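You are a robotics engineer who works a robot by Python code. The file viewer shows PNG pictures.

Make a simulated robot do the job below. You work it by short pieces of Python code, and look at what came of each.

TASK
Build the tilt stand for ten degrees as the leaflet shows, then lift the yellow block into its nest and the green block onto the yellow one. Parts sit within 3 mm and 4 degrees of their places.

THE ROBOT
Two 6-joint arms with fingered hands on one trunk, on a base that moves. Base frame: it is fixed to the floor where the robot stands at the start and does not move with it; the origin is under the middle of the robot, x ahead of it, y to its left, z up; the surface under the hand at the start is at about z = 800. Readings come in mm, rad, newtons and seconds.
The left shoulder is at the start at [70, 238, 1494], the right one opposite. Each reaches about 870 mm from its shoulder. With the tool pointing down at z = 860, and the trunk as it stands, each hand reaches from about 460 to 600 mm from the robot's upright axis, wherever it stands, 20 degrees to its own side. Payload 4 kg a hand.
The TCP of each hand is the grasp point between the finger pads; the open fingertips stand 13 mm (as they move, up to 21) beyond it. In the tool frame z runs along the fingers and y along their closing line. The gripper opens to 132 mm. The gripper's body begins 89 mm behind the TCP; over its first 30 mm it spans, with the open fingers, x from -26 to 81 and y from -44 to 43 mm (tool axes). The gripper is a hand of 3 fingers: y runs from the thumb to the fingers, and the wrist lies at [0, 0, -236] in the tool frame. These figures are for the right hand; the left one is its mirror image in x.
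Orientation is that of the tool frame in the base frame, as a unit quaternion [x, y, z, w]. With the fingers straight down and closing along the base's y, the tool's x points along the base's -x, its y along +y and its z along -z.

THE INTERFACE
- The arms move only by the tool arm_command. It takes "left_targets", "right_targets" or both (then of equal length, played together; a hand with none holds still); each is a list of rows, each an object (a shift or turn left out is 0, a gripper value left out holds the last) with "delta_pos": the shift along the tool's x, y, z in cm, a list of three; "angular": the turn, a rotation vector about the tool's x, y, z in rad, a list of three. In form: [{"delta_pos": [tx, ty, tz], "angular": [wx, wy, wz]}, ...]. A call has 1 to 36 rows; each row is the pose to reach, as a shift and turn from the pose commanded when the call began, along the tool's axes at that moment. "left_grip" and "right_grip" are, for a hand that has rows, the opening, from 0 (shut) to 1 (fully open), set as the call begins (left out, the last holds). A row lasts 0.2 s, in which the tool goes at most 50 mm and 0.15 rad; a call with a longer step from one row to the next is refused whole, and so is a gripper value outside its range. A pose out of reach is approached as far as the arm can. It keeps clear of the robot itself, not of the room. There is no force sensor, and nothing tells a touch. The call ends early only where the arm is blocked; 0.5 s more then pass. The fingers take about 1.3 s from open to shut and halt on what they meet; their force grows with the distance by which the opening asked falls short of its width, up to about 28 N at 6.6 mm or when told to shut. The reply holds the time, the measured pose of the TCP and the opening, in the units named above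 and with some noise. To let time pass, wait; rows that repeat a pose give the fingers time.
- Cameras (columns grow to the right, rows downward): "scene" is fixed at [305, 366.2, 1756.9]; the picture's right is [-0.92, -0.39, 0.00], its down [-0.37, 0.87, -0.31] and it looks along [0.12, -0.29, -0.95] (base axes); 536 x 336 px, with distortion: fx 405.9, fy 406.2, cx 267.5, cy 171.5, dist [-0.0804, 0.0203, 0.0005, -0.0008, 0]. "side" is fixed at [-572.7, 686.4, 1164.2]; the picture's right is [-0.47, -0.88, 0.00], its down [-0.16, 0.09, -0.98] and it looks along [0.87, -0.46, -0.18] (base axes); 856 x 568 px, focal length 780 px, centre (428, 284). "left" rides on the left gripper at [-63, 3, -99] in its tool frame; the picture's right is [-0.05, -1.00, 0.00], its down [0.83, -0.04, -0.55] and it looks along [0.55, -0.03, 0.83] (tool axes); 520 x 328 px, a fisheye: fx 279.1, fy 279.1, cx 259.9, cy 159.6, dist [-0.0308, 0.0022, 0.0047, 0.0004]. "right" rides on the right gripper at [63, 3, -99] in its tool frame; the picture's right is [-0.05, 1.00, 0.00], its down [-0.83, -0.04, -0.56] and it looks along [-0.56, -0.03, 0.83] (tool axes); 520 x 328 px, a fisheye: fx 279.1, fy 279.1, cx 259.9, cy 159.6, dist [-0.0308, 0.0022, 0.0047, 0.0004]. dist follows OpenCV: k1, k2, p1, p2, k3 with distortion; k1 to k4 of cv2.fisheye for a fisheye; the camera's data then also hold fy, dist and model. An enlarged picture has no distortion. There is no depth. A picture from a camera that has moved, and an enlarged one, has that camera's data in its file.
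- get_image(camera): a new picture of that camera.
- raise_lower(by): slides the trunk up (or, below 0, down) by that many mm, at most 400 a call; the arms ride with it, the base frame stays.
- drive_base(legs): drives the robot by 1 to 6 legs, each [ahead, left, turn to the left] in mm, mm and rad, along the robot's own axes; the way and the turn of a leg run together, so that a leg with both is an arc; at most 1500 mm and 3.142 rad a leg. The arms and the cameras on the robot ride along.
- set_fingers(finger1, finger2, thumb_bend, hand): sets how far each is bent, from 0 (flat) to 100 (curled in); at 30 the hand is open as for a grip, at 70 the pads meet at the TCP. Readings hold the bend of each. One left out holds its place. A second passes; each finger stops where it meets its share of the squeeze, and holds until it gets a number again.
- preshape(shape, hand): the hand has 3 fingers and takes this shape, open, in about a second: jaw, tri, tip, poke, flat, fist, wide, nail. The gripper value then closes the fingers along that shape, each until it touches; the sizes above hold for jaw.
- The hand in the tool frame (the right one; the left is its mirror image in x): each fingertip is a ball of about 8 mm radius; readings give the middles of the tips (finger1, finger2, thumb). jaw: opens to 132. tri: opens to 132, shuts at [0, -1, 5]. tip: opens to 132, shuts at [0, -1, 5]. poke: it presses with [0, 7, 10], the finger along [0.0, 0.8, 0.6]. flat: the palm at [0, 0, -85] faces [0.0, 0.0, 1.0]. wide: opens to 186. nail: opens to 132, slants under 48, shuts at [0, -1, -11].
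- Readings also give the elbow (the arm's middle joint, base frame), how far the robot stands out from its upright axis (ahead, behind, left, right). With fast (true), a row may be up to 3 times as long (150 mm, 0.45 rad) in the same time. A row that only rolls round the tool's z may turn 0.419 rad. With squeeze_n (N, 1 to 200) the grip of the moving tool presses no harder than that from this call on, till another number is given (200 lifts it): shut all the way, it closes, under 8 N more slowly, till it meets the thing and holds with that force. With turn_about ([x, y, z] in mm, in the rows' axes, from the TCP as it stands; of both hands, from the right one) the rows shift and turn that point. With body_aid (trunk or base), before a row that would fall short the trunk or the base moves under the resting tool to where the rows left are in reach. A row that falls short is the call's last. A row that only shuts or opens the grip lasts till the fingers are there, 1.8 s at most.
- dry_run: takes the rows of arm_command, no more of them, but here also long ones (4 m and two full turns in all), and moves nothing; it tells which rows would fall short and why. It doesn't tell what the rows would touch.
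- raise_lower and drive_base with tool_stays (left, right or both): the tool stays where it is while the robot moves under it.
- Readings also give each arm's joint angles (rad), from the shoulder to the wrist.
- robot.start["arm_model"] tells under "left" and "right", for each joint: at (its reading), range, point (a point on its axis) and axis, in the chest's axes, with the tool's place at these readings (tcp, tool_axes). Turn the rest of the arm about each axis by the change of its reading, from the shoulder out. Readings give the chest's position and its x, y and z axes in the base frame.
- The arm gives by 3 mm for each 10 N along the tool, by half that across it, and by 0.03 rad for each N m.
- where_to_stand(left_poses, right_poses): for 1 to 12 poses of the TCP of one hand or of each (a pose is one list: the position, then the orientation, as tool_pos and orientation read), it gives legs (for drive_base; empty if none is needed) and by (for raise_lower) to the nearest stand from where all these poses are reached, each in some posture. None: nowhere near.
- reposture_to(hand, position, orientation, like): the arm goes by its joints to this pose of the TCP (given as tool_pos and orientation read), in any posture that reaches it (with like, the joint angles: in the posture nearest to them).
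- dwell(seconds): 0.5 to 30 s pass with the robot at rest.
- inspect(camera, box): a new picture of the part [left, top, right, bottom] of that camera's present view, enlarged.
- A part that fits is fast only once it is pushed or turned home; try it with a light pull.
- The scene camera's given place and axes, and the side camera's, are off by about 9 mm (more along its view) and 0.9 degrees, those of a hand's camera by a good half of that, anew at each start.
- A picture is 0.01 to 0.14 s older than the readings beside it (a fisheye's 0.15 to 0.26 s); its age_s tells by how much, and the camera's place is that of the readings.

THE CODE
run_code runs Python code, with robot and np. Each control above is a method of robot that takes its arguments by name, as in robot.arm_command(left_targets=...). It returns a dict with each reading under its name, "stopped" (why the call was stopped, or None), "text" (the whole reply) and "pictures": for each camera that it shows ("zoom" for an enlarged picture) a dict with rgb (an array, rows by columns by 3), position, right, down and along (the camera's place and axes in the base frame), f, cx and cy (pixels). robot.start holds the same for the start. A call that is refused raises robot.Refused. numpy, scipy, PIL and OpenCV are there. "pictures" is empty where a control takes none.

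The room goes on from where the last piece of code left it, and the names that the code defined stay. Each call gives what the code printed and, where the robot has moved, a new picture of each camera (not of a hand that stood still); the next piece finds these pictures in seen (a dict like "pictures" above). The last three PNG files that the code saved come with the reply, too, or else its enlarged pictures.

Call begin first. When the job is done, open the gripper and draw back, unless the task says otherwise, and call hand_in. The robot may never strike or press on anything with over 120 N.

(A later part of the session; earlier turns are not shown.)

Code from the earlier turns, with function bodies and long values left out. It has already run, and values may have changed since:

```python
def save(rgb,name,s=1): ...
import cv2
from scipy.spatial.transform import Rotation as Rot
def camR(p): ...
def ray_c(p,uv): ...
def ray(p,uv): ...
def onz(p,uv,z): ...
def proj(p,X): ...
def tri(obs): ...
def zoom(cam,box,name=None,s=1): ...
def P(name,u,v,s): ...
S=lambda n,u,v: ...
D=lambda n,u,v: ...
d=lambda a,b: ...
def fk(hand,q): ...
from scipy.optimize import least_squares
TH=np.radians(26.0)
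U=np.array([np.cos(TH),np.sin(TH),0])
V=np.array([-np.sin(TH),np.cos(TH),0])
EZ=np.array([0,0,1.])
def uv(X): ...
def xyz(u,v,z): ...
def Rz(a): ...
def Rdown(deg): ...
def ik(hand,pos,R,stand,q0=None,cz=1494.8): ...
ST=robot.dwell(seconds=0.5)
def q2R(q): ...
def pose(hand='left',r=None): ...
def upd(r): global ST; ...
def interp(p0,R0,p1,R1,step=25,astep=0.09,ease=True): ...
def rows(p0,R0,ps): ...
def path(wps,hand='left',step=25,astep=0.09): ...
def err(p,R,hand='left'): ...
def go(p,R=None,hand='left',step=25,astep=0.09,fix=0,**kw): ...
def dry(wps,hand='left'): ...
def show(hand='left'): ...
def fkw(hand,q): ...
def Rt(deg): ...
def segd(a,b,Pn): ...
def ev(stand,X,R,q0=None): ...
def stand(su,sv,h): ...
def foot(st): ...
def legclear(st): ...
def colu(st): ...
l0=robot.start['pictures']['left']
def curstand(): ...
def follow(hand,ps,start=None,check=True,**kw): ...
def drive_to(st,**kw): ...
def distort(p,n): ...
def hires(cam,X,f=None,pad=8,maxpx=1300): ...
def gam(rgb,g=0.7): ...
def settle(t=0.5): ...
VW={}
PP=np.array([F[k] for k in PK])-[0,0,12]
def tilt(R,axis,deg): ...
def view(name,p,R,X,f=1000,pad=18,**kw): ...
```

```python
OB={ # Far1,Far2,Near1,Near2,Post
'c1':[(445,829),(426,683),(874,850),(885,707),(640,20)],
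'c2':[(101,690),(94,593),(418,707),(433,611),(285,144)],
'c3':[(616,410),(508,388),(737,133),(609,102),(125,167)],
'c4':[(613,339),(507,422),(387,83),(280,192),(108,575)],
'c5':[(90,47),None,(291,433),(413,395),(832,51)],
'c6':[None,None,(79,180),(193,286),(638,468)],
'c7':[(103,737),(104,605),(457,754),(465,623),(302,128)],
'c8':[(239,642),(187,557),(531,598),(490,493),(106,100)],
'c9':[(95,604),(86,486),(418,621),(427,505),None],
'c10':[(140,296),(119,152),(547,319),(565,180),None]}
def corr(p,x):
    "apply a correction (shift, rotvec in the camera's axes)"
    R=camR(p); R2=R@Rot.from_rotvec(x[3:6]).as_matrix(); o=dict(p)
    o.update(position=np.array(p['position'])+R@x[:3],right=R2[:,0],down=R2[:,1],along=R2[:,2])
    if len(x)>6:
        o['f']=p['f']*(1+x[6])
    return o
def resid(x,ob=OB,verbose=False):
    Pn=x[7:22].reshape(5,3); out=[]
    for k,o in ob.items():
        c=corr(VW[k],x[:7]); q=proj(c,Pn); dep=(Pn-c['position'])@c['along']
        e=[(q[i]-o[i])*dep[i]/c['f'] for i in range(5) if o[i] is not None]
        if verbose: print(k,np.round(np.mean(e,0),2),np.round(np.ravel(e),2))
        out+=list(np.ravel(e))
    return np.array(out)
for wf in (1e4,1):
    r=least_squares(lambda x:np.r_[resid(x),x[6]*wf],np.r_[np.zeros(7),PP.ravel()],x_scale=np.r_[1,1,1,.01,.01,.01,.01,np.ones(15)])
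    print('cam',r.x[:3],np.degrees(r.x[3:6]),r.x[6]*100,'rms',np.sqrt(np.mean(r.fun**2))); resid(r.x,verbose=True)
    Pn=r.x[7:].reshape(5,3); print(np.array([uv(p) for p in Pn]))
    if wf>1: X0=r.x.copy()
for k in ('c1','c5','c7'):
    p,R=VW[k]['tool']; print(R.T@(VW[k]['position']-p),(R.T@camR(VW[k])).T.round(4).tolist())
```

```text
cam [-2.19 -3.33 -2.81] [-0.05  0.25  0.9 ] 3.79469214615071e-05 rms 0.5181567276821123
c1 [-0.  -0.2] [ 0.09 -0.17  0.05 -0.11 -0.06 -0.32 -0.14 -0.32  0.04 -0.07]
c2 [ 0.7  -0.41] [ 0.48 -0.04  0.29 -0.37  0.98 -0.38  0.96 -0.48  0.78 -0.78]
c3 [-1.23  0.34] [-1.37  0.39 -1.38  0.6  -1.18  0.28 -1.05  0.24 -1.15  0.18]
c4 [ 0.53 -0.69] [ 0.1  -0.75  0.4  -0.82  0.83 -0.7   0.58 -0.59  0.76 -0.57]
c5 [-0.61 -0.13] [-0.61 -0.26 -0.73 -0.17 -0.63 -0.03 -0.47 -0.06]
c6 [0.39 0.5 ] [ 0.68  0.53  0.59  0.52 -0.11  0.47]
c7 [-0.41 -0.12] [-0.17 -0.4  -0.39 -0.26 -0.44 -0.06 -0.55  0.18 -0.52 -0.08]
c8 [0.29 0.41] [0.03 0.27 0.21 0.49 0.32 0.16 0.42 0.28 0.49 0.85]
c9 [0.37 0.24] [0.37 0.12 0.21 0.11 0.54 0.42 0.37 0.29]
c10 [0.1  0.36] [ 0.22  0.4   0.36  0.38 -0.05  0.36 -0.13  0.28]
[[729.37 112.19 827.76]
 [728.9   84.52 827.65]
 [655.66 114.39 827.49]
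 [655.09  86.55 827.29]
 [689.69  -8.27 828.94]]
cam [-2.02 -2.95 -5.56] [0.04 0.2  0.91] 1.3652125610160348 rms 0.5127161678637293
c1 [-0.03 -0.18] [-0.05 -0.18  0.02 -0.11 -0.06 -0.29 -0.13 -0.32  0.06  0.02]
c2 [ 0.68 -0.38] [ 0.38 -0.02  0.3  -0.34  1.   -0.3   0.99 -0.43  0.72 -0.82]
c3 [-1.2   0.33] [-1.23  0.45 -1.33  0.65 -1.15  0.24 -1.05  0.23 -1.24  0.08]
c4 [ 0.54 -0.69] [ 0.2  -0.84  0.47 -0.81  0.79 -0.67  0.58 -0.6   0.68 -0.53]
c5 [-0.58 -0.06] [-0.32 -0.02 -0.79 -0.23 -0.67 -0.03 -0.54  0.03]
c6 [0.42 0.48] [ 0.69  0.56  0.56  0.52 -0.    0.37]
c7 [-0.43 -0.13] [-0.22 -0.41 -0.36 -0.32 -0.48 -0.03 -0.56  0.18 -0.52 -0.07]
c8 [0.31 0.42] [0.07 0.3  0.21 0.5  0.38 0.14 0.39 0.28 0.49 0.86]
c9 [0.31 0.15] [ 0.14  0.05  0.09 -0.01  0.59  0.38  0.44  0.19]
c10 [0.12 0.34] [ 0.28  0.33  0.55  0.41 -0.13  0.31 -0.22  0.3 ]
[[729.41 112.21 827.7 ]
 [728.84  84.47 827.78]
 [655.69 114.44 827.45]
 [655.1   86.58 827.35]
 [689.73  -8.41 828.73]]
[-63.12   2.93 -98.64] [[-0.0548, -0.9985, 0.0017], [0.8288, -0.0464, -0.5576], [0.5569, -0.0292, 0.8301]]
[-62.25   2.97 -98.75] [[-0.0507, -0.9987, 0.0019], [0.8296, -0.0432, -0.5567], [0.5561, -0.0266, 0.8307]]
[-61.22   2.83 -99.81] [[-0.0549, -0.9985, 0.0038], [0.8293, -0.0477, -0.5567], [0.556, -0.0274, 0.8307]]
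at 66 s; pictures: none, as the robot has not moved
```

```python
for k in VW:
    p,R=VW[k]['tool']; print(k,R.T@(VW[k]['position']-p),np.degrees(Rot.from_matrix((R.T@camR(VW[k]))@(pose('left',robot.start)[1].T@camR(l0)).T).as_rotvec()))
go(xyz(665,60,915),Rt(90))
for i in range(8):
    p,R=pose(); c=robot.get_image(camera='left')['pictures']['left']
    print(ST['time'],uv(p),ST['left_orientation'],uv(c['position']),R.T@(c['position']-p),ST['left_joint angles'],ST['chest position']); settle(0.5 if i<5 else 2)
```

```text
c1 [-63.12   2.93 -98.64] [-0.04  0.18 -0.14]
c2 [-61.75   4.37 -98.91] [ 0.13 -0.01  0.14]
c3 [-62.71   1.96 -98.62] [ 0.01 -0.11 -0.22]
c4 [-63.07   2.68 -99.52] [0.03 0.03 0.06]
c8 [-62.74   4.15 -98.88] [0.11 0.04 0.06]
c9 [-63.19   4.12 -98.5 ] [0.1  0.02 0.06]
c10 [-63.33   4.62 -99.04] [0.12 0.01 0.04]
c5 [-62.25   2.97 -98.75] [-0.06  0.12  0.09]
c6 [-64.72   3.32 -98.54] [ 0.01  0.   -0.08]
c7 [-61.22   2.83 -99.81] [-0.16  0.12 -0.15]
68.0 [665.25  60.72 916.3 ] [0.529, 0.848, 0.0, 0.004] [ 666.25   -0.41 1016.3 ] [-61.81   1.34 -99.58] [0.051, 0.454, 0.0, 1.415, 0.459, -1.477, 0.393] [143.9, -62.3, 1494.0]
68.5 [665.52  60.37 916.9 ] [0.529, 0.848, 0.0, 0.004] [ 666.57   -0.89 1016.2 ] [-61.94   1.38 -98.88] [0.052, 0.454, 0.0, 1.414, 0.459, -1.477, 0.391] [144.1, -62.4, 1494.0]
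69.0 [665.47  60.5  916.9 ] [0.53, 0.848, 0.0, 0.004] [ 666.48   -0.85 1016.2 ] [-62.02   1.44 -98.88] [0.052, 0.454, 0.0, 1.414, 0.459, -1.477, 0.391] [144.0, -62.3, 1494.0]
69.5 [665.38  60.54 916.9 ] [0.53, 0.848, 0.0, 0.004] [ 666.52   -0.76 1016.3 ] [-61.98   1.57 -98.98] [0.052, 0.454, 0.0, 1.414, 0.459, -1.477, 0.391] [144.0, -62.3, 1494.0]
70.0 [665.42  60.63 916.9 ] [0.53, 0.848, 0.0, 0.004] [ 666.52   -0.76 1016.3 ] [-62.07   1.53 -98.98] [0.052, 0.454, 0.0, 1.414, 0.459, -1.477, 0.391] [144.0, -62.3, 1494.0]
70.5 [665.51  60.59 916.9 ] [0.53, 0.848, 0.0, 0.004] [ 666.52   -0.76 1016.3 ] [-62.02   1.44 -98.98] [0.052, 0.454, 0.0, 1.414, 0.459, -1.477, 0.391] [144.0, -62.3, 1494.0]
72.5 [665.47  60.5  916.9 ] [0.53, 0.848, 0.0, 0.004] [ 666.52   -0.76 1016.3 ] [-61.93   1.48 -98.98] [0.052, 0.454, 0.0, 1.414, 0.459, -1.477, 0.391] [144.0, -62.3, 1494.0]
74.5 [665.47  60.5  916.9 ] [0.529, 0.849, 0.0, 0.004] [ 666.52   -0.76 1016.3 ] [-61.94   1.31 -98.98] [0.052, 0.454, 0.0, 1.414, 0.459, -1.477, 0.391] [144.0, -62.3, 1494.0]
at 77 s; pictures: scene, left, side
```

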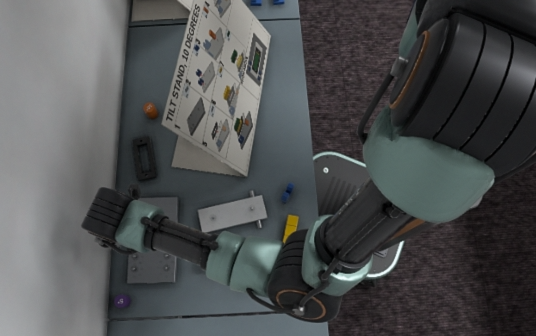

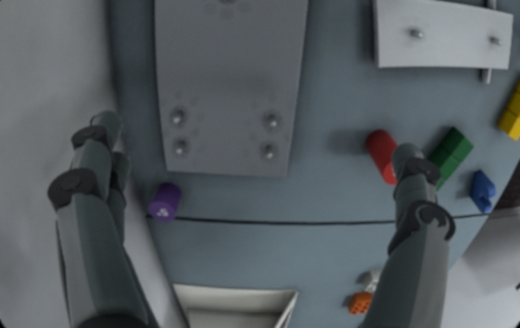

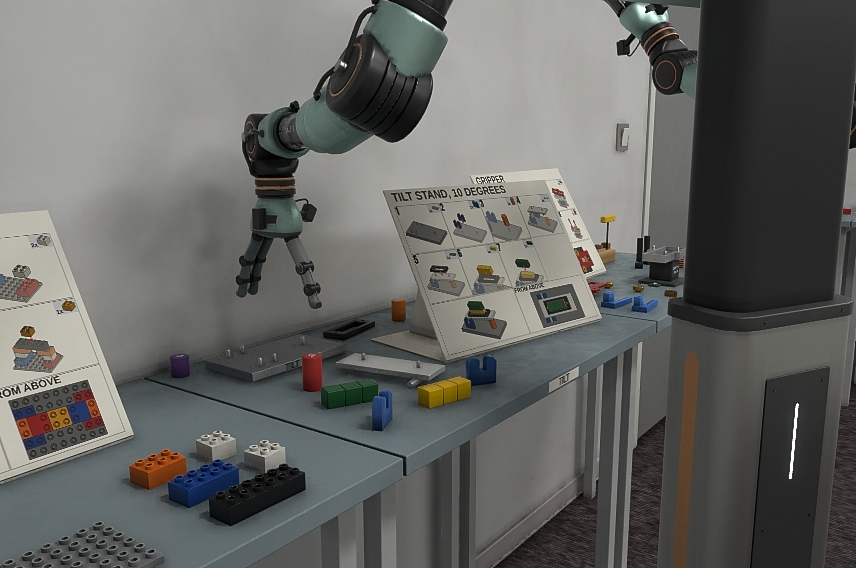

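```python
CT=np.mean([VW[k]['tool'][1].T@(VW[k]['position']-VW[k]['tool'][0]) for k in OB],0)
CR=Rot.from_matrix([VW[k]['tool'][1].T@camR(VW[k]) for k in OB]).mean().as_matrix()
print(CT,CR)
def mix(p,w,wr=None):
    wr=w if wr is None else wr
    tp,tR=p['tool']; R0=camR(p); R1=tR@CR
    R=R0@Rot.from_rotvec(wr*Rot.from_matrix(R0.T@R1).as_rotvec()).as_matrix(); o=dict(p)
    o.update(position=(1-w)*np.array(p['position'])+w*(tp+tR@CT),right=R[:,0],down=R[:,1],along=R[:,2]); return o
VW0=dict(VW)
for w,wr in [(0,0),(.5,.5),(1,1),(0,1),(1,0),(.5,0),(.5,1),(-.5,-.5)]:
    VW={k:mix(v,w,wr) for k,v in VW0.items()}
    r=least_squares(lambda x:np.r_[resid(x),x[6]*1e4],np.r_[np.zeros(7),PP.ravel()],x_scale=np.r_[1,1,1,.01,.01,.01,.01,np.ones(15)])
    print(w,wr,'cam',r.x[:3],np.degrees(r.x[3:6]),'rms',np.sqrt(np.mean(r.fun**2)).round(3),uv(r.x[7:10]))
VW=VW0
```

```text
[-62.81   3.4  -98.92] [[-0.05  0.83  0.55]
 [-1.   -0.04 -0.03]
 [ 0.   -0.56  0.83]]
0 0 cam [-2.19 -3.33 -2.81] [-0.05  0.25  0.9 ] rms 0.518 [729.37 112.19 827.76]
0.5 0.5 cam [-2.6  -2.4  -3.33] [0.1  0.43 0.69] rms 0.374 [728.92 112.25 828.45]
1 1 cam [-3.02 -1.47 -3.82] [0.25 0.63 0.48] rms 0.548 [728.46 112.31 829.15]
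0 1 cam [-2.33 -3.13 -3.62] [-0.05  0.24  0.95] rms 0.532 [729.68 112.01 828.25]
1 0 cam [-2.88 -1.67 -3.05] [0.25 0.63 0.43] rms 0.539 [728.16 112.49 828.68]
0.5 0 cam [-2.53 -2.5  -2.93] [0.1  0.44 0.67] rms 0.39 [728.77 112.34 828.22]
0.5 1 cam [-2.67 -2.3  -3.72] [0.1  0.43 0.71] rms 0.404 [729.07 112.16 828.7 ]
-0.5 -0.5 cam [-1.78 -4.25 -2.26] [-0.19  0.06  1.11] rms 0.828 [729.8  112.11 827.07]
at 77 s; pictures: none, as the robot has not moved
```

```python
from scipy.ndimage import map_coordinates, gaussian_filter
def circ(C,r,n=EZ,N=32):
    n=np.array(n,float); a=np.cross(n,[1,0,0.]); a/=np.linalg.norm(a); b=np.cross(n,a); t=np.arange(N)*2*np.pi/N
    return np.array(C)+r*(np.cos(t)[:,None]*a+np.sin(t)[:,None]*b)
def findtop(c,C,r,n=EZ,rng=3.0,pol=1,uv0=None):
    g=gaussian_filter(c['rgb'].astype(float).mean(2),0.8); H,W=g.shape
    q0=proj(c,C)[0]; s=c['f']/((C-c['position'])@c['along'])
    qi=proj(c,circ(C,r-.3,n))-q0; qo=proj(c,circ(C,r+.3,n))-q0
    if uv0 is not None: q0=np.array(uv0,float)
    m=r*s*1.3
    if q0[0]<m or q0[1]<m or q0[0]>W-m or q0[1]>H-m: return None,0
    def sc(cs):
        f=lambda q: map_coordinates(g,[cs[:,None,1]+q[None,:,1],cs[:,None,0]+q[None,:,0]],order=1,mode='nearest')
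        d=pol*(f(qi)-f(qo)); return (np.sign(d)*np.sqrt(np.abs(d))).mean(1)
    for R_,stp in ((rng*s,1),(1.5,.2)):
        a=np.arange(-R_,R_+1e-6,stp); cs=q0+np.stack(np.meshgrid(a,a),-1).reshape(-1,2); v=sc(cs); q0=cs[v.argmax()]
    return q0,v.max()
VW={k:mix(v,.5) for k,v in VW0.items()}
r=least_squares(lambda x:np.r_[resid(x),x[6]*1e4],np.r_[np.zeros(7),PP.ravel()],x_scale=np.r_[1,1,1,.01,.01,.01,.01,np.ones(15)]); X0=r.x
PIN=X0[7:].reshape(5,3); PR=[1.95]*4+[2.8]
OB2={}
for k,o in OB.items():
    c=corr(VW[k],X0[:6]); OB2[k]=[]; s=''
    for i in range(5):
        if o[i] is None: OB2[k].append(None); continue
        q,v=findtop(c,PIN[i],PR[i]); OB2[k].append(q); s+=f' {np.round(q-o[i],1)}({v:.1f})' if q is not None else ' none'
    print(k,s)
# full fit: per-view pose errors with priors
keys=list(OB2)
def full(x):
    out=[]; Pn=x[6:21].reshape(5,3)
    for j,k in enumerate(keys):
        d=x[21+6*j:27+6*j]; c=corr(corr(VW[k],x[:6]),d); q=proj(c,Pn)
        out+=[(q[i]-OB2[k][i])/0.6 for i in range(5) if OB2[k][i] is not None]; out+=[d[:3]/.4,d[3:]/np.radians(.07)]
    return np.concatenate(out+[x[:3]/4,x[3:6]/.01])
r=least_squares(full,np.r_[X0[:6],PIN.ravel(),np.zeros(6*len(keys))],x_scale='jac'); cov=np.linalg.inv(r.jac.T@r.jac); sdv=np.sqrt(np.diag(cov))
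print('chi',np.sqrt(np.mean(r.fun**2)),'cam',r.x[:3],np.degrees(r.x[3:6]),'sd',sdv[:3],np.degrees(sdv[3:6]))
HC=r.x[:6].copy(); PIN=r.x[6:21].reshape(5,3).copy(); print(np.array([uv(p) for p in PIN]),sdv[6:9])
dd=lambda a,b:round(np.linalg.norm(a-b),2)
print(dd(PIN[0],PIN[1]),dd(PIN[2],PIN[3]),dd(PIN[0],PIN[2]),dd(PIN[1],PIN[3]),dd(PIN[:4].mean(0),PIN[4]))
CV={k:corr(corr(VW[k],HC),r.x[21+6*j:27+6*j]) for j,k in enumerate(keys)}
```

```text
c1  [0.4 2.3](4.8) [1.1 1.9](5.3) [1.2 1.6](5.2) [1.1 1. ](5.7) none
c2  [0.3 3.4](4.1) [-0.3  1.9](4.7) [1.4 2.5](4.2) [1.8 2.2](4.8) [ 0.2 -0.2](5.2)
c3  [1.1 1.5](4.6) [0.3 1.7](4.8) [-0.4  0.6](5.6) [-0.4  0. ](5.9) [ 0.3 -0.2](5.6)
c4  [0.5 0.4](5.4) [-0.   0.7](5.5) [1.2 0.4](6.3) [-0.7  1.4](6.4) [-0.5  1.5](4.7)
c5  [0.8 2. ](5.2) [0.5 0.4](5.4) [0.9 1.6](5.8) [0.7 2. ](5.3)
c6  [ 1.3 -0.2](6.2) [1.1 1.1](6.1) [0.2 1.6](5.0)
c7  [1.1 0.4](5.5) [1.1 0.4](5.5) [0.3 0.6](5.8) [0.5 1.4](5.8) [0.8 0. ](5.7)
c8  [-1.6  3.1](3.8) [-0.3  2.2](4.6) [0.5 1.3](4.5) [0.6 1. ](4.7) [0.6 0.7](5.6)
c9  [ 0.3 -0.2](5.3) [ 0.3 -0.9](5.5) [0.4 0.2](5.7) [ 0.2 -0.4](5.9)
c10  [0.6 1.4](4.7) [0.7 0.6](4.6) [0.7 1. ](5.2) [ 1.  -0.9](4.3)
chi 0.4833906786169885 cam [-1.35 -2.65 -1.95] [0.12 0.21 0.26] sd [0.45 0.61 1.01] [0.1  0.16 0.24]
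[[728.03 112.4  828.97]
 [727.73  84.78 828.89]
 [654.83 113.53 828.66]
 [654.47  85.8  828.64]
 [689.79  -7.96 830.  ]] [0.45 0.48 0.95]
27.62 27.72 73.21 73.27 107.1
at 77 s; pictures: none, as the robot has not moved
```

```python
CMD={'left':pose()}
def follow(hand,ps,check=True,**kw):
    for i in range(0,len(ps),36):
        p0,R0=CMD[hand]; ch=ps[i:i+36]; rw=rows(p0,R0,ch)
        if check and len(ch)>3:
            t=robot.dry_run(**{hand+'_targets':rw})['text']
            if 'every row is in reach' not in t: print(t); raise RuntimeError('dry run: short')
        r=upd(robot.arm_command(**{hand+'_targets':rw},**kw))
        if r.get('stopped') or any('out of reach' in k for k in r):
            print(r['text']); CMD[hand]=pose(hand); raise RuntimeError('stopped/short')
        CMD[hand]=ch[-1]
    return r
def path(wps,hand='left',step=25,astep=0.09):
    p,R=CMD[hand]; ps=[]
    for w in wps:
        p1=np.array(w[0],float); R1=R if w[1] is None else w[1]
        ps+=interp(p,R,p1,R1,step,astep); p,R=p1,R1
    return ps
def go(p,R=None,hand='left',step=25,astep=0.09,**kw): return follow(hand,path([(p,R)],hand,step,astep),**kw)
def rel(d,**kw): return go(CMD['left'][0]+np.array(d,float),**kw)
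def shot(X,f=1100,pad=10,name=None,g=0.7):
    c=corr(mix(hires('left',X,f=f,pad=pad),.5),HC); c['cmd']=CMD['left']
    if name: VW[name]=c; save(gam(c['rgb'],g),name+'.png')
    return c
# camera pose in the tool frame (calibrated)
_c=corr(dict(position=CT,right=CR[:,0],down=CR[:,1],along=CR[:,2]),HC); HT=_c['position']; HR=camR(_c)
def tool_of(c): R=camR(c)@HR.T; return c['position']-R@HT,R
def locate(c,idx=(0,1,2,3,4),pts=None,rad=None,n=EZ,verbose=False):
    pts=PIN if pts is None else pts; rad=PR if rad is None else rad; ob=[]
    for i in idx:
        q,v=findtop(c,pts[i],rad[i],n)
        if q is not None and v>3: ob.append((i,q))
    def f(d):
        q=proj(corr(c,d),pts); return np.concatenate([(q[i]-o)/.6 for i,o in ob]+[d[:3]/.6,d[3:]/np.radians(.1)])
    r=least_squares(f,np.zeros(6),x_scale='jac')
    if verbose: print('  locate n',len(ob),'shift',camR(c)@r.x[:3],'deg',np.degrees(r.x[3:]),'px',r.fun[:2*len(ob)]*.6)
    return corr(c,r.x)
p0=xyz(685,75,900); go(p0,Rt(90),left_grip=0.5)
for d in [(0,0,0),(10,0,0),(0,0,0),(-10,0,0),(0,0,0),(0,10,0),(0,0,0),(0,-10,0),(0,0,0),(0,0,-20),(1,0,-20),(1,1,-20),(0,0,0)]:
    go(p0+xyz(*d)); settle(0.5); c=locate(shot(PIN[:4],f=900,pad=6),range(4)); tp_,tR_=tool_of(c)
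    print(d,'vis-cmd',uv(tp_-CMD['left'][0]),np.degrees(uv(Rot.from_matrix(tR_@CMD['left'][1].T).as_rotvec())),'read-cmd',uv(pose()[0]-CMD['left'][0]),np.degrees(uv(Rot.from_matrix(pose()[1]@CMD['left'][1].T).as_rotvec())))
```

```text
(0, 0, 0) vis-cmd [-0.24 -0.97 -1.5 ] [ 0.13 -0.07  0.1 ] read-cmd [ 1.   -0.93 -1.4 ] [ 0.22 -0.13 -0.01]
(10, 0, 0) vis-cmd [-0.74 -0.98 -1.37] [ 0.19 -0.12  0.12] read-cmd [-0.28 -1.29 -2.9 ] [ 0.22 -0.13 -0.01]
(0, 0, 0) vis-cmd [-0.57 -1.91 -0.32] [ 0.08 -0.15  0.05] read-cmd [-0.95 -2.64 -0.3 ] [ 0.12 -0.19 -0.01]
(-10, 0, 0) vis-cmd [-1.16 -2.69 -0.8 ] [ 0.08 -0.13  0.08] read-cmd [-0.79 -2.29 -0.4 ] [ 0.12 -0.19 -0.01]
(0, 0, 0) vis-cmd [-1.25 -1.52 -0.96] [ 0.17 -0.1   0.07] read-cmd [-0.79 -0.94 -2.  ] [ 0.22 -0.13 -0.01]
(0, 10, 0) vis-cmd [-0.22 -1.07 -0.94] [ 0.14 -0.12  0.03] read-cmd [-0.16 -2.13 -0.6 ] [ 0.12 -0.19 -0.01]
(0, 0, 0) vis-cmd [-1.24 -1.32  0.08] [ 0.07 -0.12  0.05] read-cmd [-0.73 -2.19 -0.3 ] [ 0.12 -0.19 -0.01]
(0, -10, 0) vis-cmd [ 0.09 -1.42 -1.07] [ 0.05 -0.19  0.04] read-cmd [ 0.21 -1.67 -1.2 ] [ 0.12 -0.19 -0.01]
(0, 0, 0) vis-cmd [-0.49 -0.67 -1.66] [ 0.14 -0.13  0.05] read-cmd [ 0.05  0.32 -3.  ] [ 0.12 -0.19 -0.01]
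(0, 0, -20) vis-cmd [-0.7  -2.57  0.57] [ 0.2  -0.2   0.13] read-cmd [-0.78 -2.06 -1.9 ] [ 0.22 -0.13 -0.01]
(1, 0, -20) vis-cmd [-0.78 -1.28 -0.55] [ 0.03 -0.15  0.05] read-cmd [-0.77  0.23 -1.  ] [ 0.12 -0.19 -0.01]
(1, 1, -20) vis-cmd [-0.69 -0.93 -1.12] [ 0.1  -0.13  0.12] read-cmd [-0.14 -1.08 -1.3 ] [ 0.22 -0.13 -0.01]
(0, 0, 0) vis-cmd [-1.54  0.05 -1.92] [ 0.11 -0.2   0.08] read-cmd [-2.   -0.91 -2.2 ] [ 0.12 -0.19 -0.01]
at 92 s; pictures: scene, left, side, 222_zoom.png, 226_zoom.png, 227_zoom.png
```

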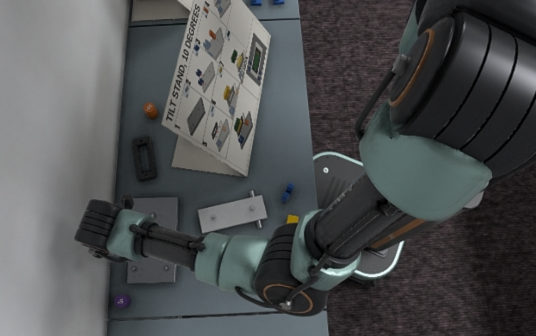

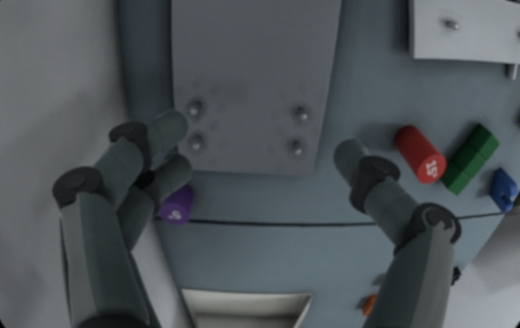

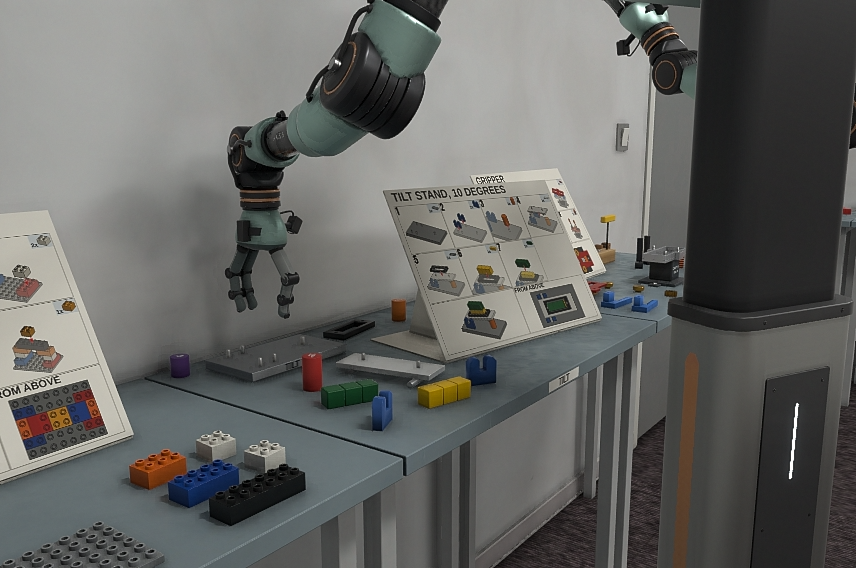

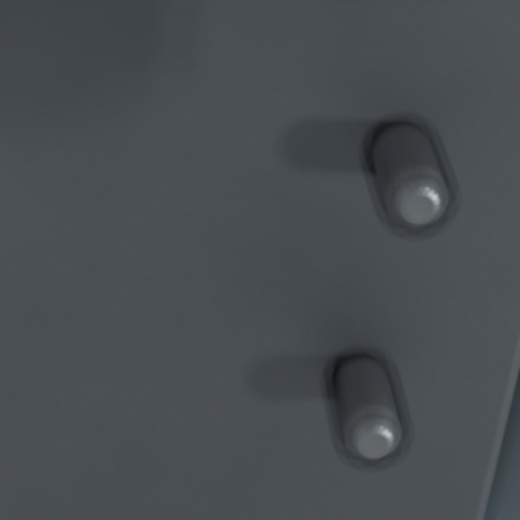

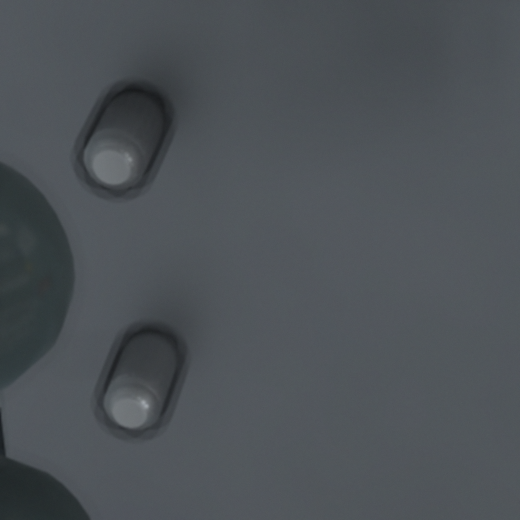

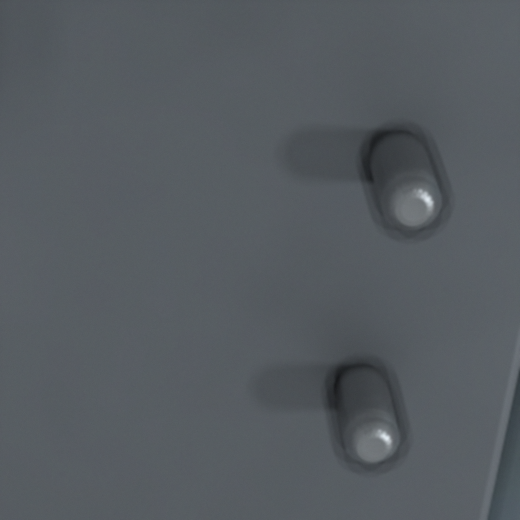

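```python
X,e=tri([(CV['c1'],(385,924)),(CV['c2'],(47,745)),(CV['c3'],(695,455)),(CV['c8'],(249,698)),(CV['c10'],(88,386))]); print('bc1',uv(X),np.round(e,2))
W={'bc1':X}
X,e=tri([(CV['c1'],(955,949)),(CV['c5'],(226,510))]); print('bc2',uv(X),np.round(e,2)); W['bc2']=X
def box(c,hx,hy,z0,z1): return np.array([xyz(c[0]+a*hx,c[1]+b*hy,z) for a in (-1,1) for b in (-1,1) for z in (z0,z1)])
go(xyz(600,90,930),Rt(90),left_grip=1.0)
B1=box((384,157),20,30,798,842)
go(xyz(400,135,905),Rt(110)); settle(); show(); shot(B1,name='b1a')
go(xyz(420,150,905),Rt(170)); settle(); show(); shot(B1,name='b1b')
go(xyz(410,160,905),Rt(215)); settle(); show(); shot(B1,name='b1c')
```

```text
bc1 [746.51 143.18 814.68] [0.18 0.07 0.35 0.38 0.07]
bc2 [637.69 144.19 814.64] [0.29 0.29]
t 97.5 uvz [399.45 133.5  903.7 ] xaz(rel table) 109.85 z [ 0.002  0.01  -1.   ] open 131.6 q [-0.859, 0.635, 0.0, 2.035, 0.438, -1.119, 1.11] elbow [ 192.  311. 1304.]
t 101.2 uvz [419.12 148.28 904.5 ] xaz(rel table) 169.98 z [-0.006 -0.    -1.   ] open 131.6 q [-0.841, 0.735, 0.0, 1.998, 0.536, -1.08, 2.175] elbow [ 220.  326. 1315.]
t 104.4 uvz [409.65 160.13 904.6 ] xaz(rel table) -144.92 z [ 0.  0. -1.] open 131.6 q [-0.899, 0.777, 0.0, 2.004, 0.538, -1.021, 2.995] elbow [ 223.  332. 1328.]
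at 104 s; pictures: scene, left, side, b1a.png, b1b.png, b1c.png
```

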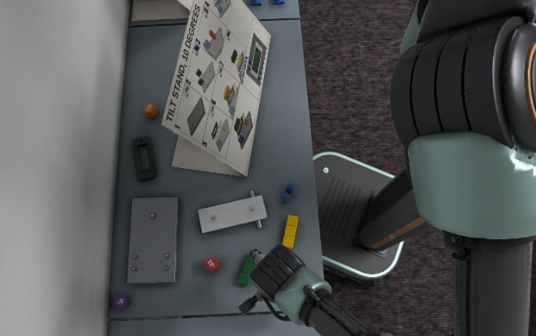

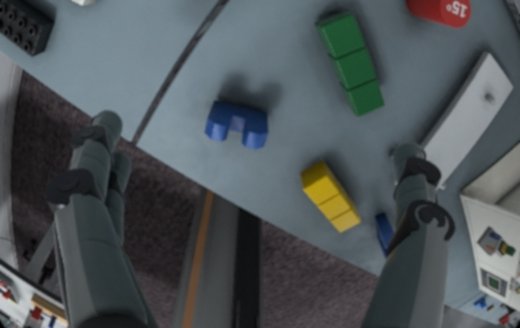

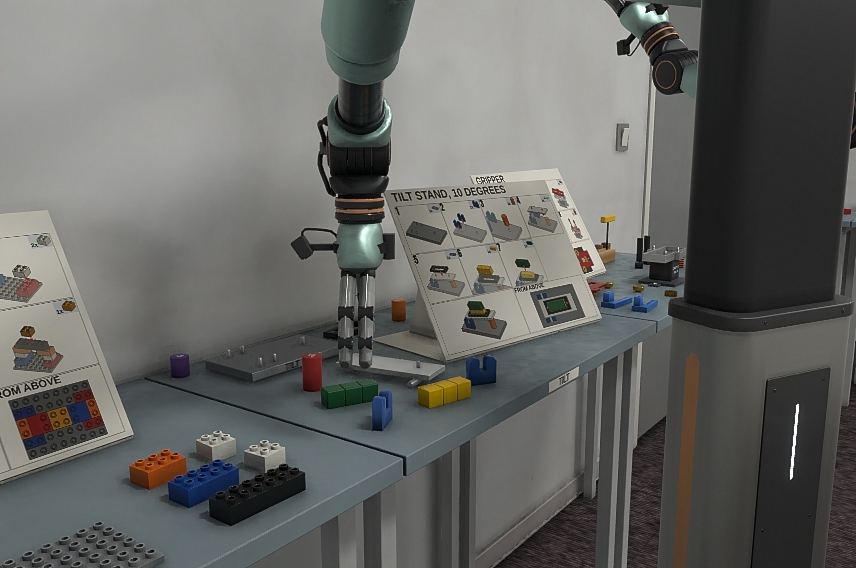

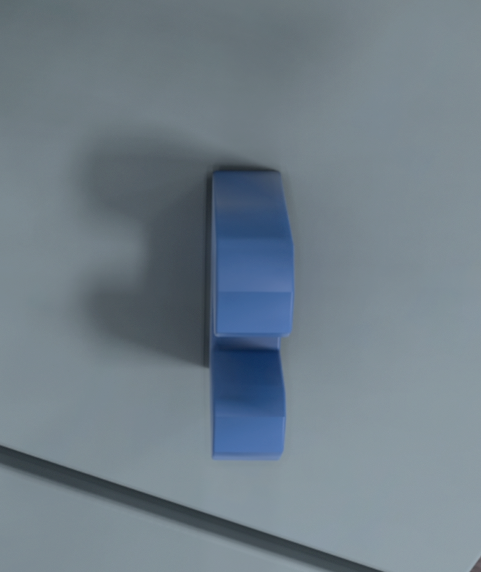

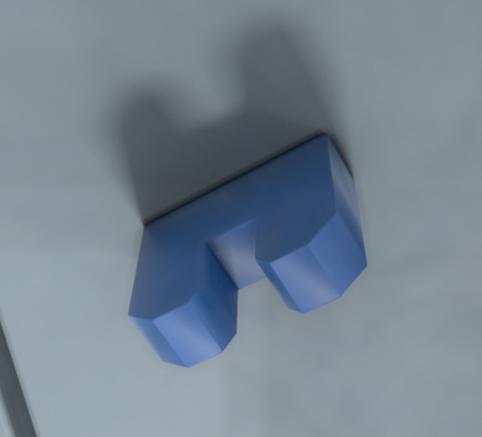

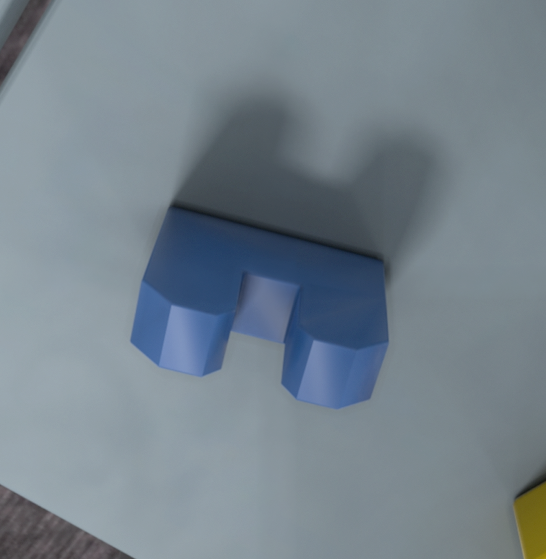

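```python
from scipy.spatial import ConvexHull
def cscore(rgb,col):
    a=gaussian_filter(rgb.astype(float),(0.8,0.8,0)); R,G,B=a[...,0],a[...,1],a[...,2]; s=a.sum(2)/3+8
    return {'blue':(B-G)/s,'orange':(R-B)/s,'yellow':((R+G)/2-B)/s,'green':(G-(R+B)/2)/s}[col]
THR={'blue':.27,'orange':.4,'yellow':.4,'green':.25}
def contour(c,col,thr=None,near=None,minarea=300):
    m=(cscore(c['rgb'],col)>(thr or THR[col])).astype(np.uint8); m=cv2.morphologyEx(m,cv2.MORPH_OPEN,np.ones((3,3)))
    cs=[x[:,0,:].astype(float) for x in cv2.findContours(m,cv2.RETR_EXTERNAL,cv2.CHAIN_APPROX_NONE)[0] if cv2.contourArea(x)>minarea]
    if near is not None:
        q=proj(c,near); lo,hi=q.min(0),q.max(0); cs=[x for x in cs if ((x.mean(0)>lo)&(x.mean(0)<hi)).all()]
    p=np.concatenate(cs)[::3]; H,Wd=m.shape
    return p[(p[:,0]>2)&(p[:,1]>2)&(p[:,0]<Wd-3)&(p[:,1]<H-3)]
def sdist(c,pieces,pts):
    D=[]
    for X in pieces:
        eq=ConvexHull(proj(c,X)).equations; D.append((pts@eq[:,:2].T+eq[:,2]).max(1))
    return np.min(D,0)+0.5
def ext(poly,T): return np.array([[x,y,z] for x,z in poly for y in (-T/2,T/2)])
def bearing(d):
    L,T,H,S,Hs,ox,oz,ix,iz=d; pr=[(S/2,0),(L/2,0),(L/2,H-oz),(L/2-ox,H),(S/2+ix,H),(S/2,H-iz)]
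    return [ext(pr,T),ext([(-x,z) for x,z in pr],T),ext([(-L/2,0),(L/2,0),(L/2,Hs),(-L/2,Hs)],T)]
def place(pieces,p,R): return [X@R.T+p for X in pieces]
def Ryaw(deg): return Rz(TH+np.radians(deg))
def overlay(c,pieces=(),pts=None,marks=(),s=1,g=0.7,col=(255,255,0)):
    im=gam(c['rgb'],g).copy()
    if s!=1: im=cv2.resize(im,None,fx=s,fy=s,interpolation=cv2.INTER_CUBIC)
    T=lambda q:np.round(((np.array(q)+.5)*s-.5)*16).astype(np.int32)
    for X in pieces:
        q=proj(c,X); h=ConvexHull(q).vertices; cv2.polylines(im,[T(q[h])],True,col,1,cv2.LINE_AA,4)
    if pts is not None:
        for q in pts[::2]: cv2.circle(im,tuple(T(q)),12,(255,0,0),-1,cv2.LINE_AA,4)
    for X in marks: cv2.polylines(im,[T(proj(c,X))],True,(0,255,0),1,cv2.LINE_AA,4)
    return im
def sheet(ims,name='a.png'):
    h=max(i.shape[0] for i in ims); save(np.concatenate([np.pad(i,((0,h-i.shape[0]),(0,4),(0,0))) for i in ims],1),name)
def vprior(d): return np.r_[d[:3]/.45,d[3:]/np.radians(.08)]
vs=[VW[k] for k in ('b1a','b1b','b1c')]; cts=[contour(c,'blue') for c in vs]
def f(x):
    pcs=place(bearing(x[4:13]),xyz(*x[:3]),Ryaw(x[3])); o=[]
    for j,(c,p) in enumerate(zip(vs,cts)):
        d=x[13+6*j:19+6*j]; o+=[sdist(corr(c,d),pcs,p)/3,vprior(d)]
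    return np.concatenate(o)
r=least_squares(f,np.r_[384,158,799,110,44,13,40,11,20,5.5,6,4,4,np.zeros(18)],loss='soft_l1',x_scale='jac')
print(r.x[:4],r.x[4:13],np.sqrt(np.mean(r.fun**2))*3,r.x[13:].reshape(3,6)[:,:3])
pcs=place(bearing(r.x[4:13]),xyz(*r.x[:3]),Ryaw(r.x[3])); xb=r.x.copy()
sheet([overlay(corr(c,r.x[13+6*j:19+6*j]),pcs,p) for j,(c,p) in enumerate(zip(vs,cts))])
```

```text
[379.18 158.53 798.5  112.33] [43.31 12.8  39.93 11.04 20.85  5.96  5.36  3.03  4.07] 1.7573839933063524 [[-0.02  0.02  0.13]
 [-0.04 -0.2  -1.44]
 [-0.18  0.22  0.47]]
at 104 s; pictures: a.png
```

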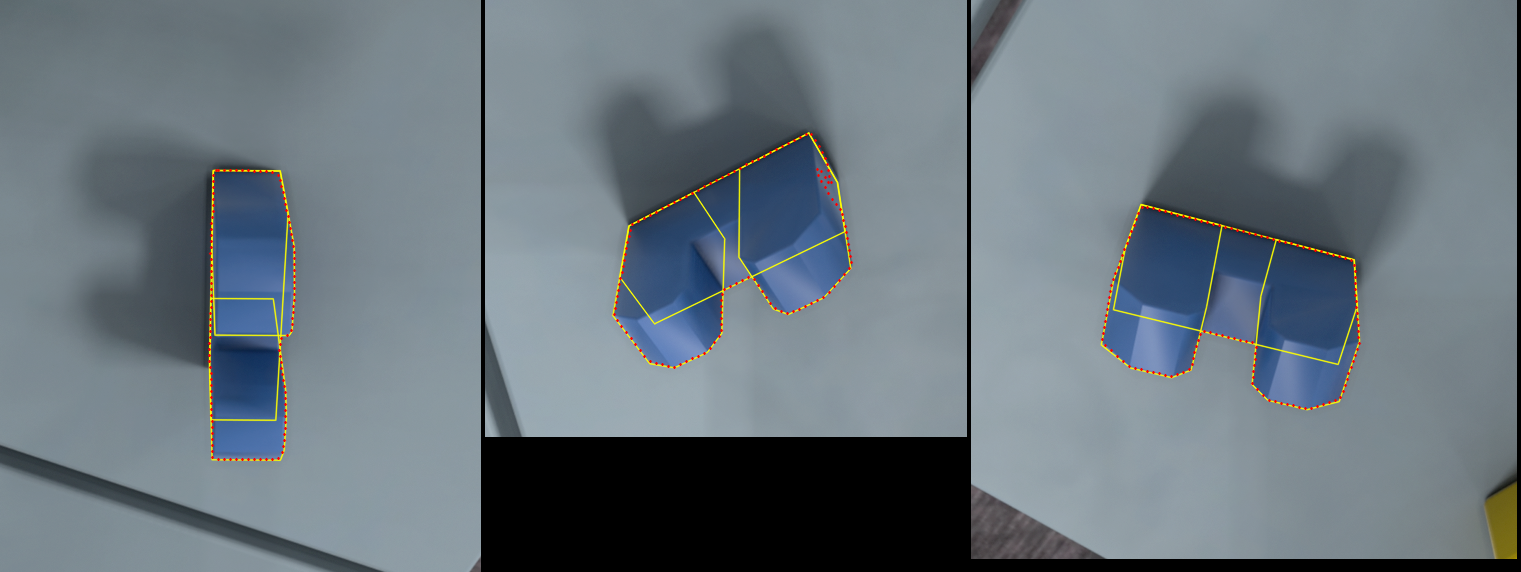

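```python
BD=xb[4:13].copy(); ZT=799.0
b1=xyz(379.2,158.5,ZT); b1yaw=112.3
go(b1+[0,0,100],Rt(b1yaw),left_grip=36/132)
go(b1+[0,0,62]); settle(); show(); print(ST['left_fingertips'])
c=shot(np.r_[np.concatenate(place(bearing(BD),b1,Ryaw(b1yaw))),[pose()[0]+pose()[1]@[a,b,0] for a in (-20,20) for b in (-35,35)]],f=900,name='x')
tp_,tR_=tool_of(c)
tips=[tp_+tR_@np.array(t) for t in ST['left_fingertips']]
im=overlay(c,place(bearing(BD),b1,Ryaw(b1yaw)),marks=[circ(t,8,(t-c['position'])/np.linalg.norm(t-c['position'])) for t in tips])
z=zoom('side',[340,330,440,440]); sheet([im,z['rgb']],'x.png')
```

```text
t 111.3 uvz [378.94 158.53 860.7 ] xaz(rel table) 112.63 z [-0.001  0.004 -1.   ] open 35.6 q [-0.866, 0.564, 0.0, 1.885, 0.426, -0.984, 1.054] elbow [ 175.  298. 1296.]
[[-12.6, 25.7, 4.7], [12.1, 26.1, 4.6], [0.6, -27.1, 4.1]]
at 111 s; pictures: scene, left, side, x.png
```

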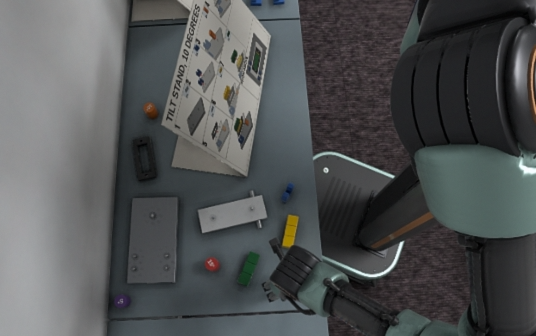

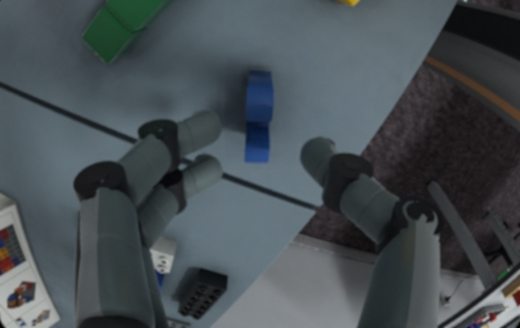

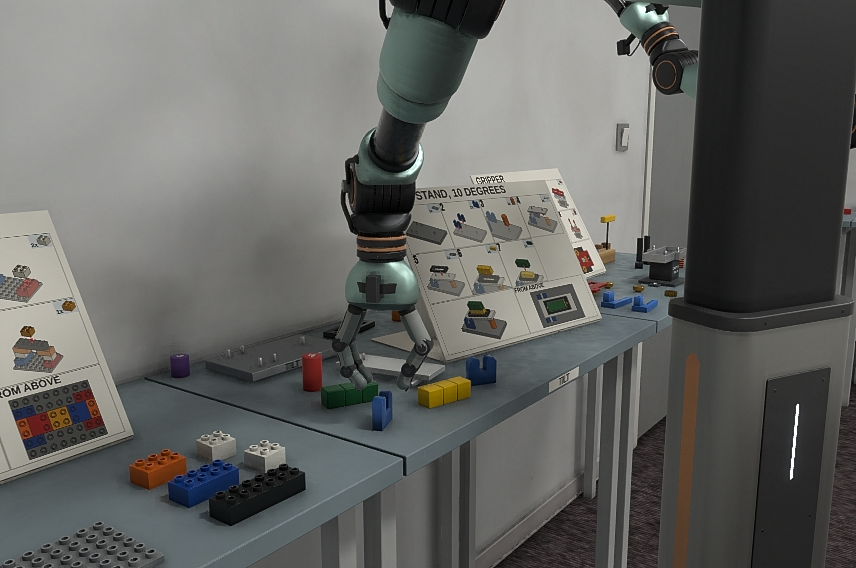

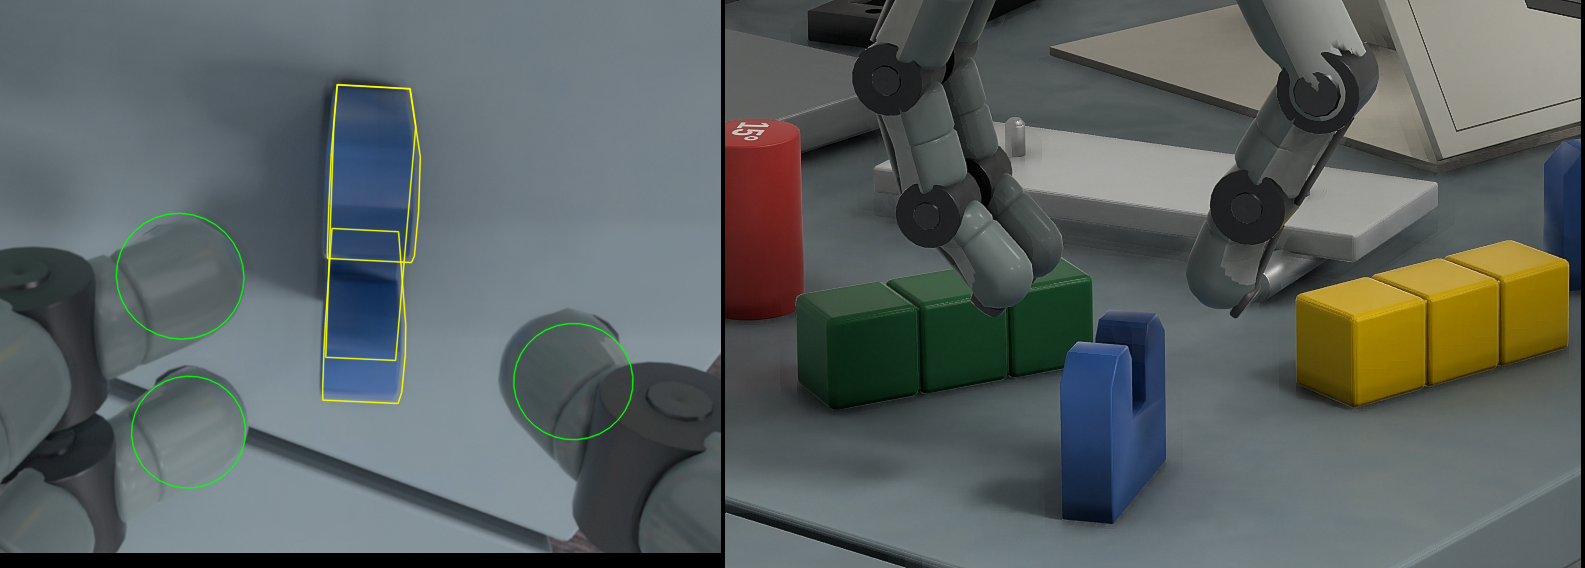

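```python
def grip(v,n=None):
    kw={'left_grip':float(v)}
    if n: kw['squeeze_n']=n
    r=follow('left',[CMD['left']],**kw); print('opening',ST['left_opening'],ST['left_fingertips']); return r
def fitpose(views,cts,pieces,p0,R0,prior_p=(3,3,3),prior_r=(3,3,3),free_views=False):
    "6-dof fit of a model to outlines; priors in the model's axes (mm, deg)"
    def pr(x): return p0+R0@x[:3],R0@Rot.from_rotvec(x[3:6]).as_matrix()
    def f(x):
        pcs=place(pieces,*pr(x)); o=[x[:3]/prior_p,x[3:6]/np.radians(prior_r)]
        for j,(c,p) in enumerate(zip(views,cts)):
            if free_views: d=x[6+6*j:12+6*j]; c=corr(c,d); o.append(vprior(d))
            o.append(sdist(c,pcs,p)/2)
        return np.concatenate(o)
    x=np.zeros(6+(6*len(views) if free_views else 0))
    for fs in (3,0.7):
        r=least_squares(f,x,loss='cauchy',f_scale=fs,x_scale=[1,1,1,.02,.02,.02]*(len(x)//6)); x=r.x
    print('  fit shift',x[:3],'deg',np.degrees(x[3:6]),'median px',np.median(np.abs(r.fun[6:]))*2)
    return pr(x)
def pr_pose(p,R):
    print('  uvz',uv(p),'yaw',round((np.degrees(np.arctan2(R[1,0],R[0,0])-TH)+180)%360-180,2),'up',np.degrees(uv(R[:,2])[:2]))
go(b1+[0,0,20.5],step=10); settle(); show()
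BM=bearing(BD); BX=lambda p,R,M=None:np.concatenate(place(M or BM,p,R))
c0=shot(BX(b1,Ryaw(b1yaw)),name='g0'); p_,R_=fitpose([c0],[contour(c0,'blue')],BM,b1,Ryaw(b1yaw),(1,1,1),(.1,.1,.5))
tp_,tR_=tool_of(c0); print('in tool',tR_.T@(p_-tp_))
grip(0,15); settle(); show()
c1=shot(BX(b1,Ryaw(b1yaw)),name='g1'); ct=contour(c1,'blue'); p1,R1=fitpose([c1],[ct],BM,b1,Ryaw(b1yaw),(1.5,2,1),(2,1,2))
tp_,tR_=tool_of(c1); print('in tool',tR_.T@(p1-tp_),np.degrees(Rot.from_matrix(tR_.T@R1@np.diag([1,-1,-1])).as_rotvec()))
z=zoom('side',[340,350,440,440]); sheet([overlay(c1,place(BM,p1,R1),ct),z['rgb']],'g1.png')
```

```text
t 113.7 uvz [379.76 157.91 818.8 ] xaz(rel table) 112.63 z [-0.001  0.004 -1.   ] open 35.6 q [-0.766, 0.456, 0.0, 1.712, 0.401, -0.934, 0.932] elbow [ 170.  265. 1267.]
  fit shift [ 0.59 -1.02 -0.76] deg [0.01 0.   0.2 ] median px 0.7164476896543306
in tool [ 0.6   1.08 20.64]
opening 10.5 [[-12.3, 11.9, 5.0], [12.3, 11.9, 4.5], [-0.3, -12.7, 3.0]]
t 116.0 uvz [379.8 158.  818.7] xaz(rel table) 112.63 z [-0.001  0.004 -1.   ] open 10.9 q [-0.766, 0.456, 0.0, 1.712, 0.401, -0.934, 0.932] elbow [ 170.  265. 1267.]
  fit shift [0.52 0.64 0.08] deg [1.7  0.19 0.11] median px 10.457439272049768
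in tool [ 0.47 -0.66 19.7 ] [ 1.78 -0.35  0.19]
at 116 s; pictures: scene, left, side, g0.png, g1.png
```

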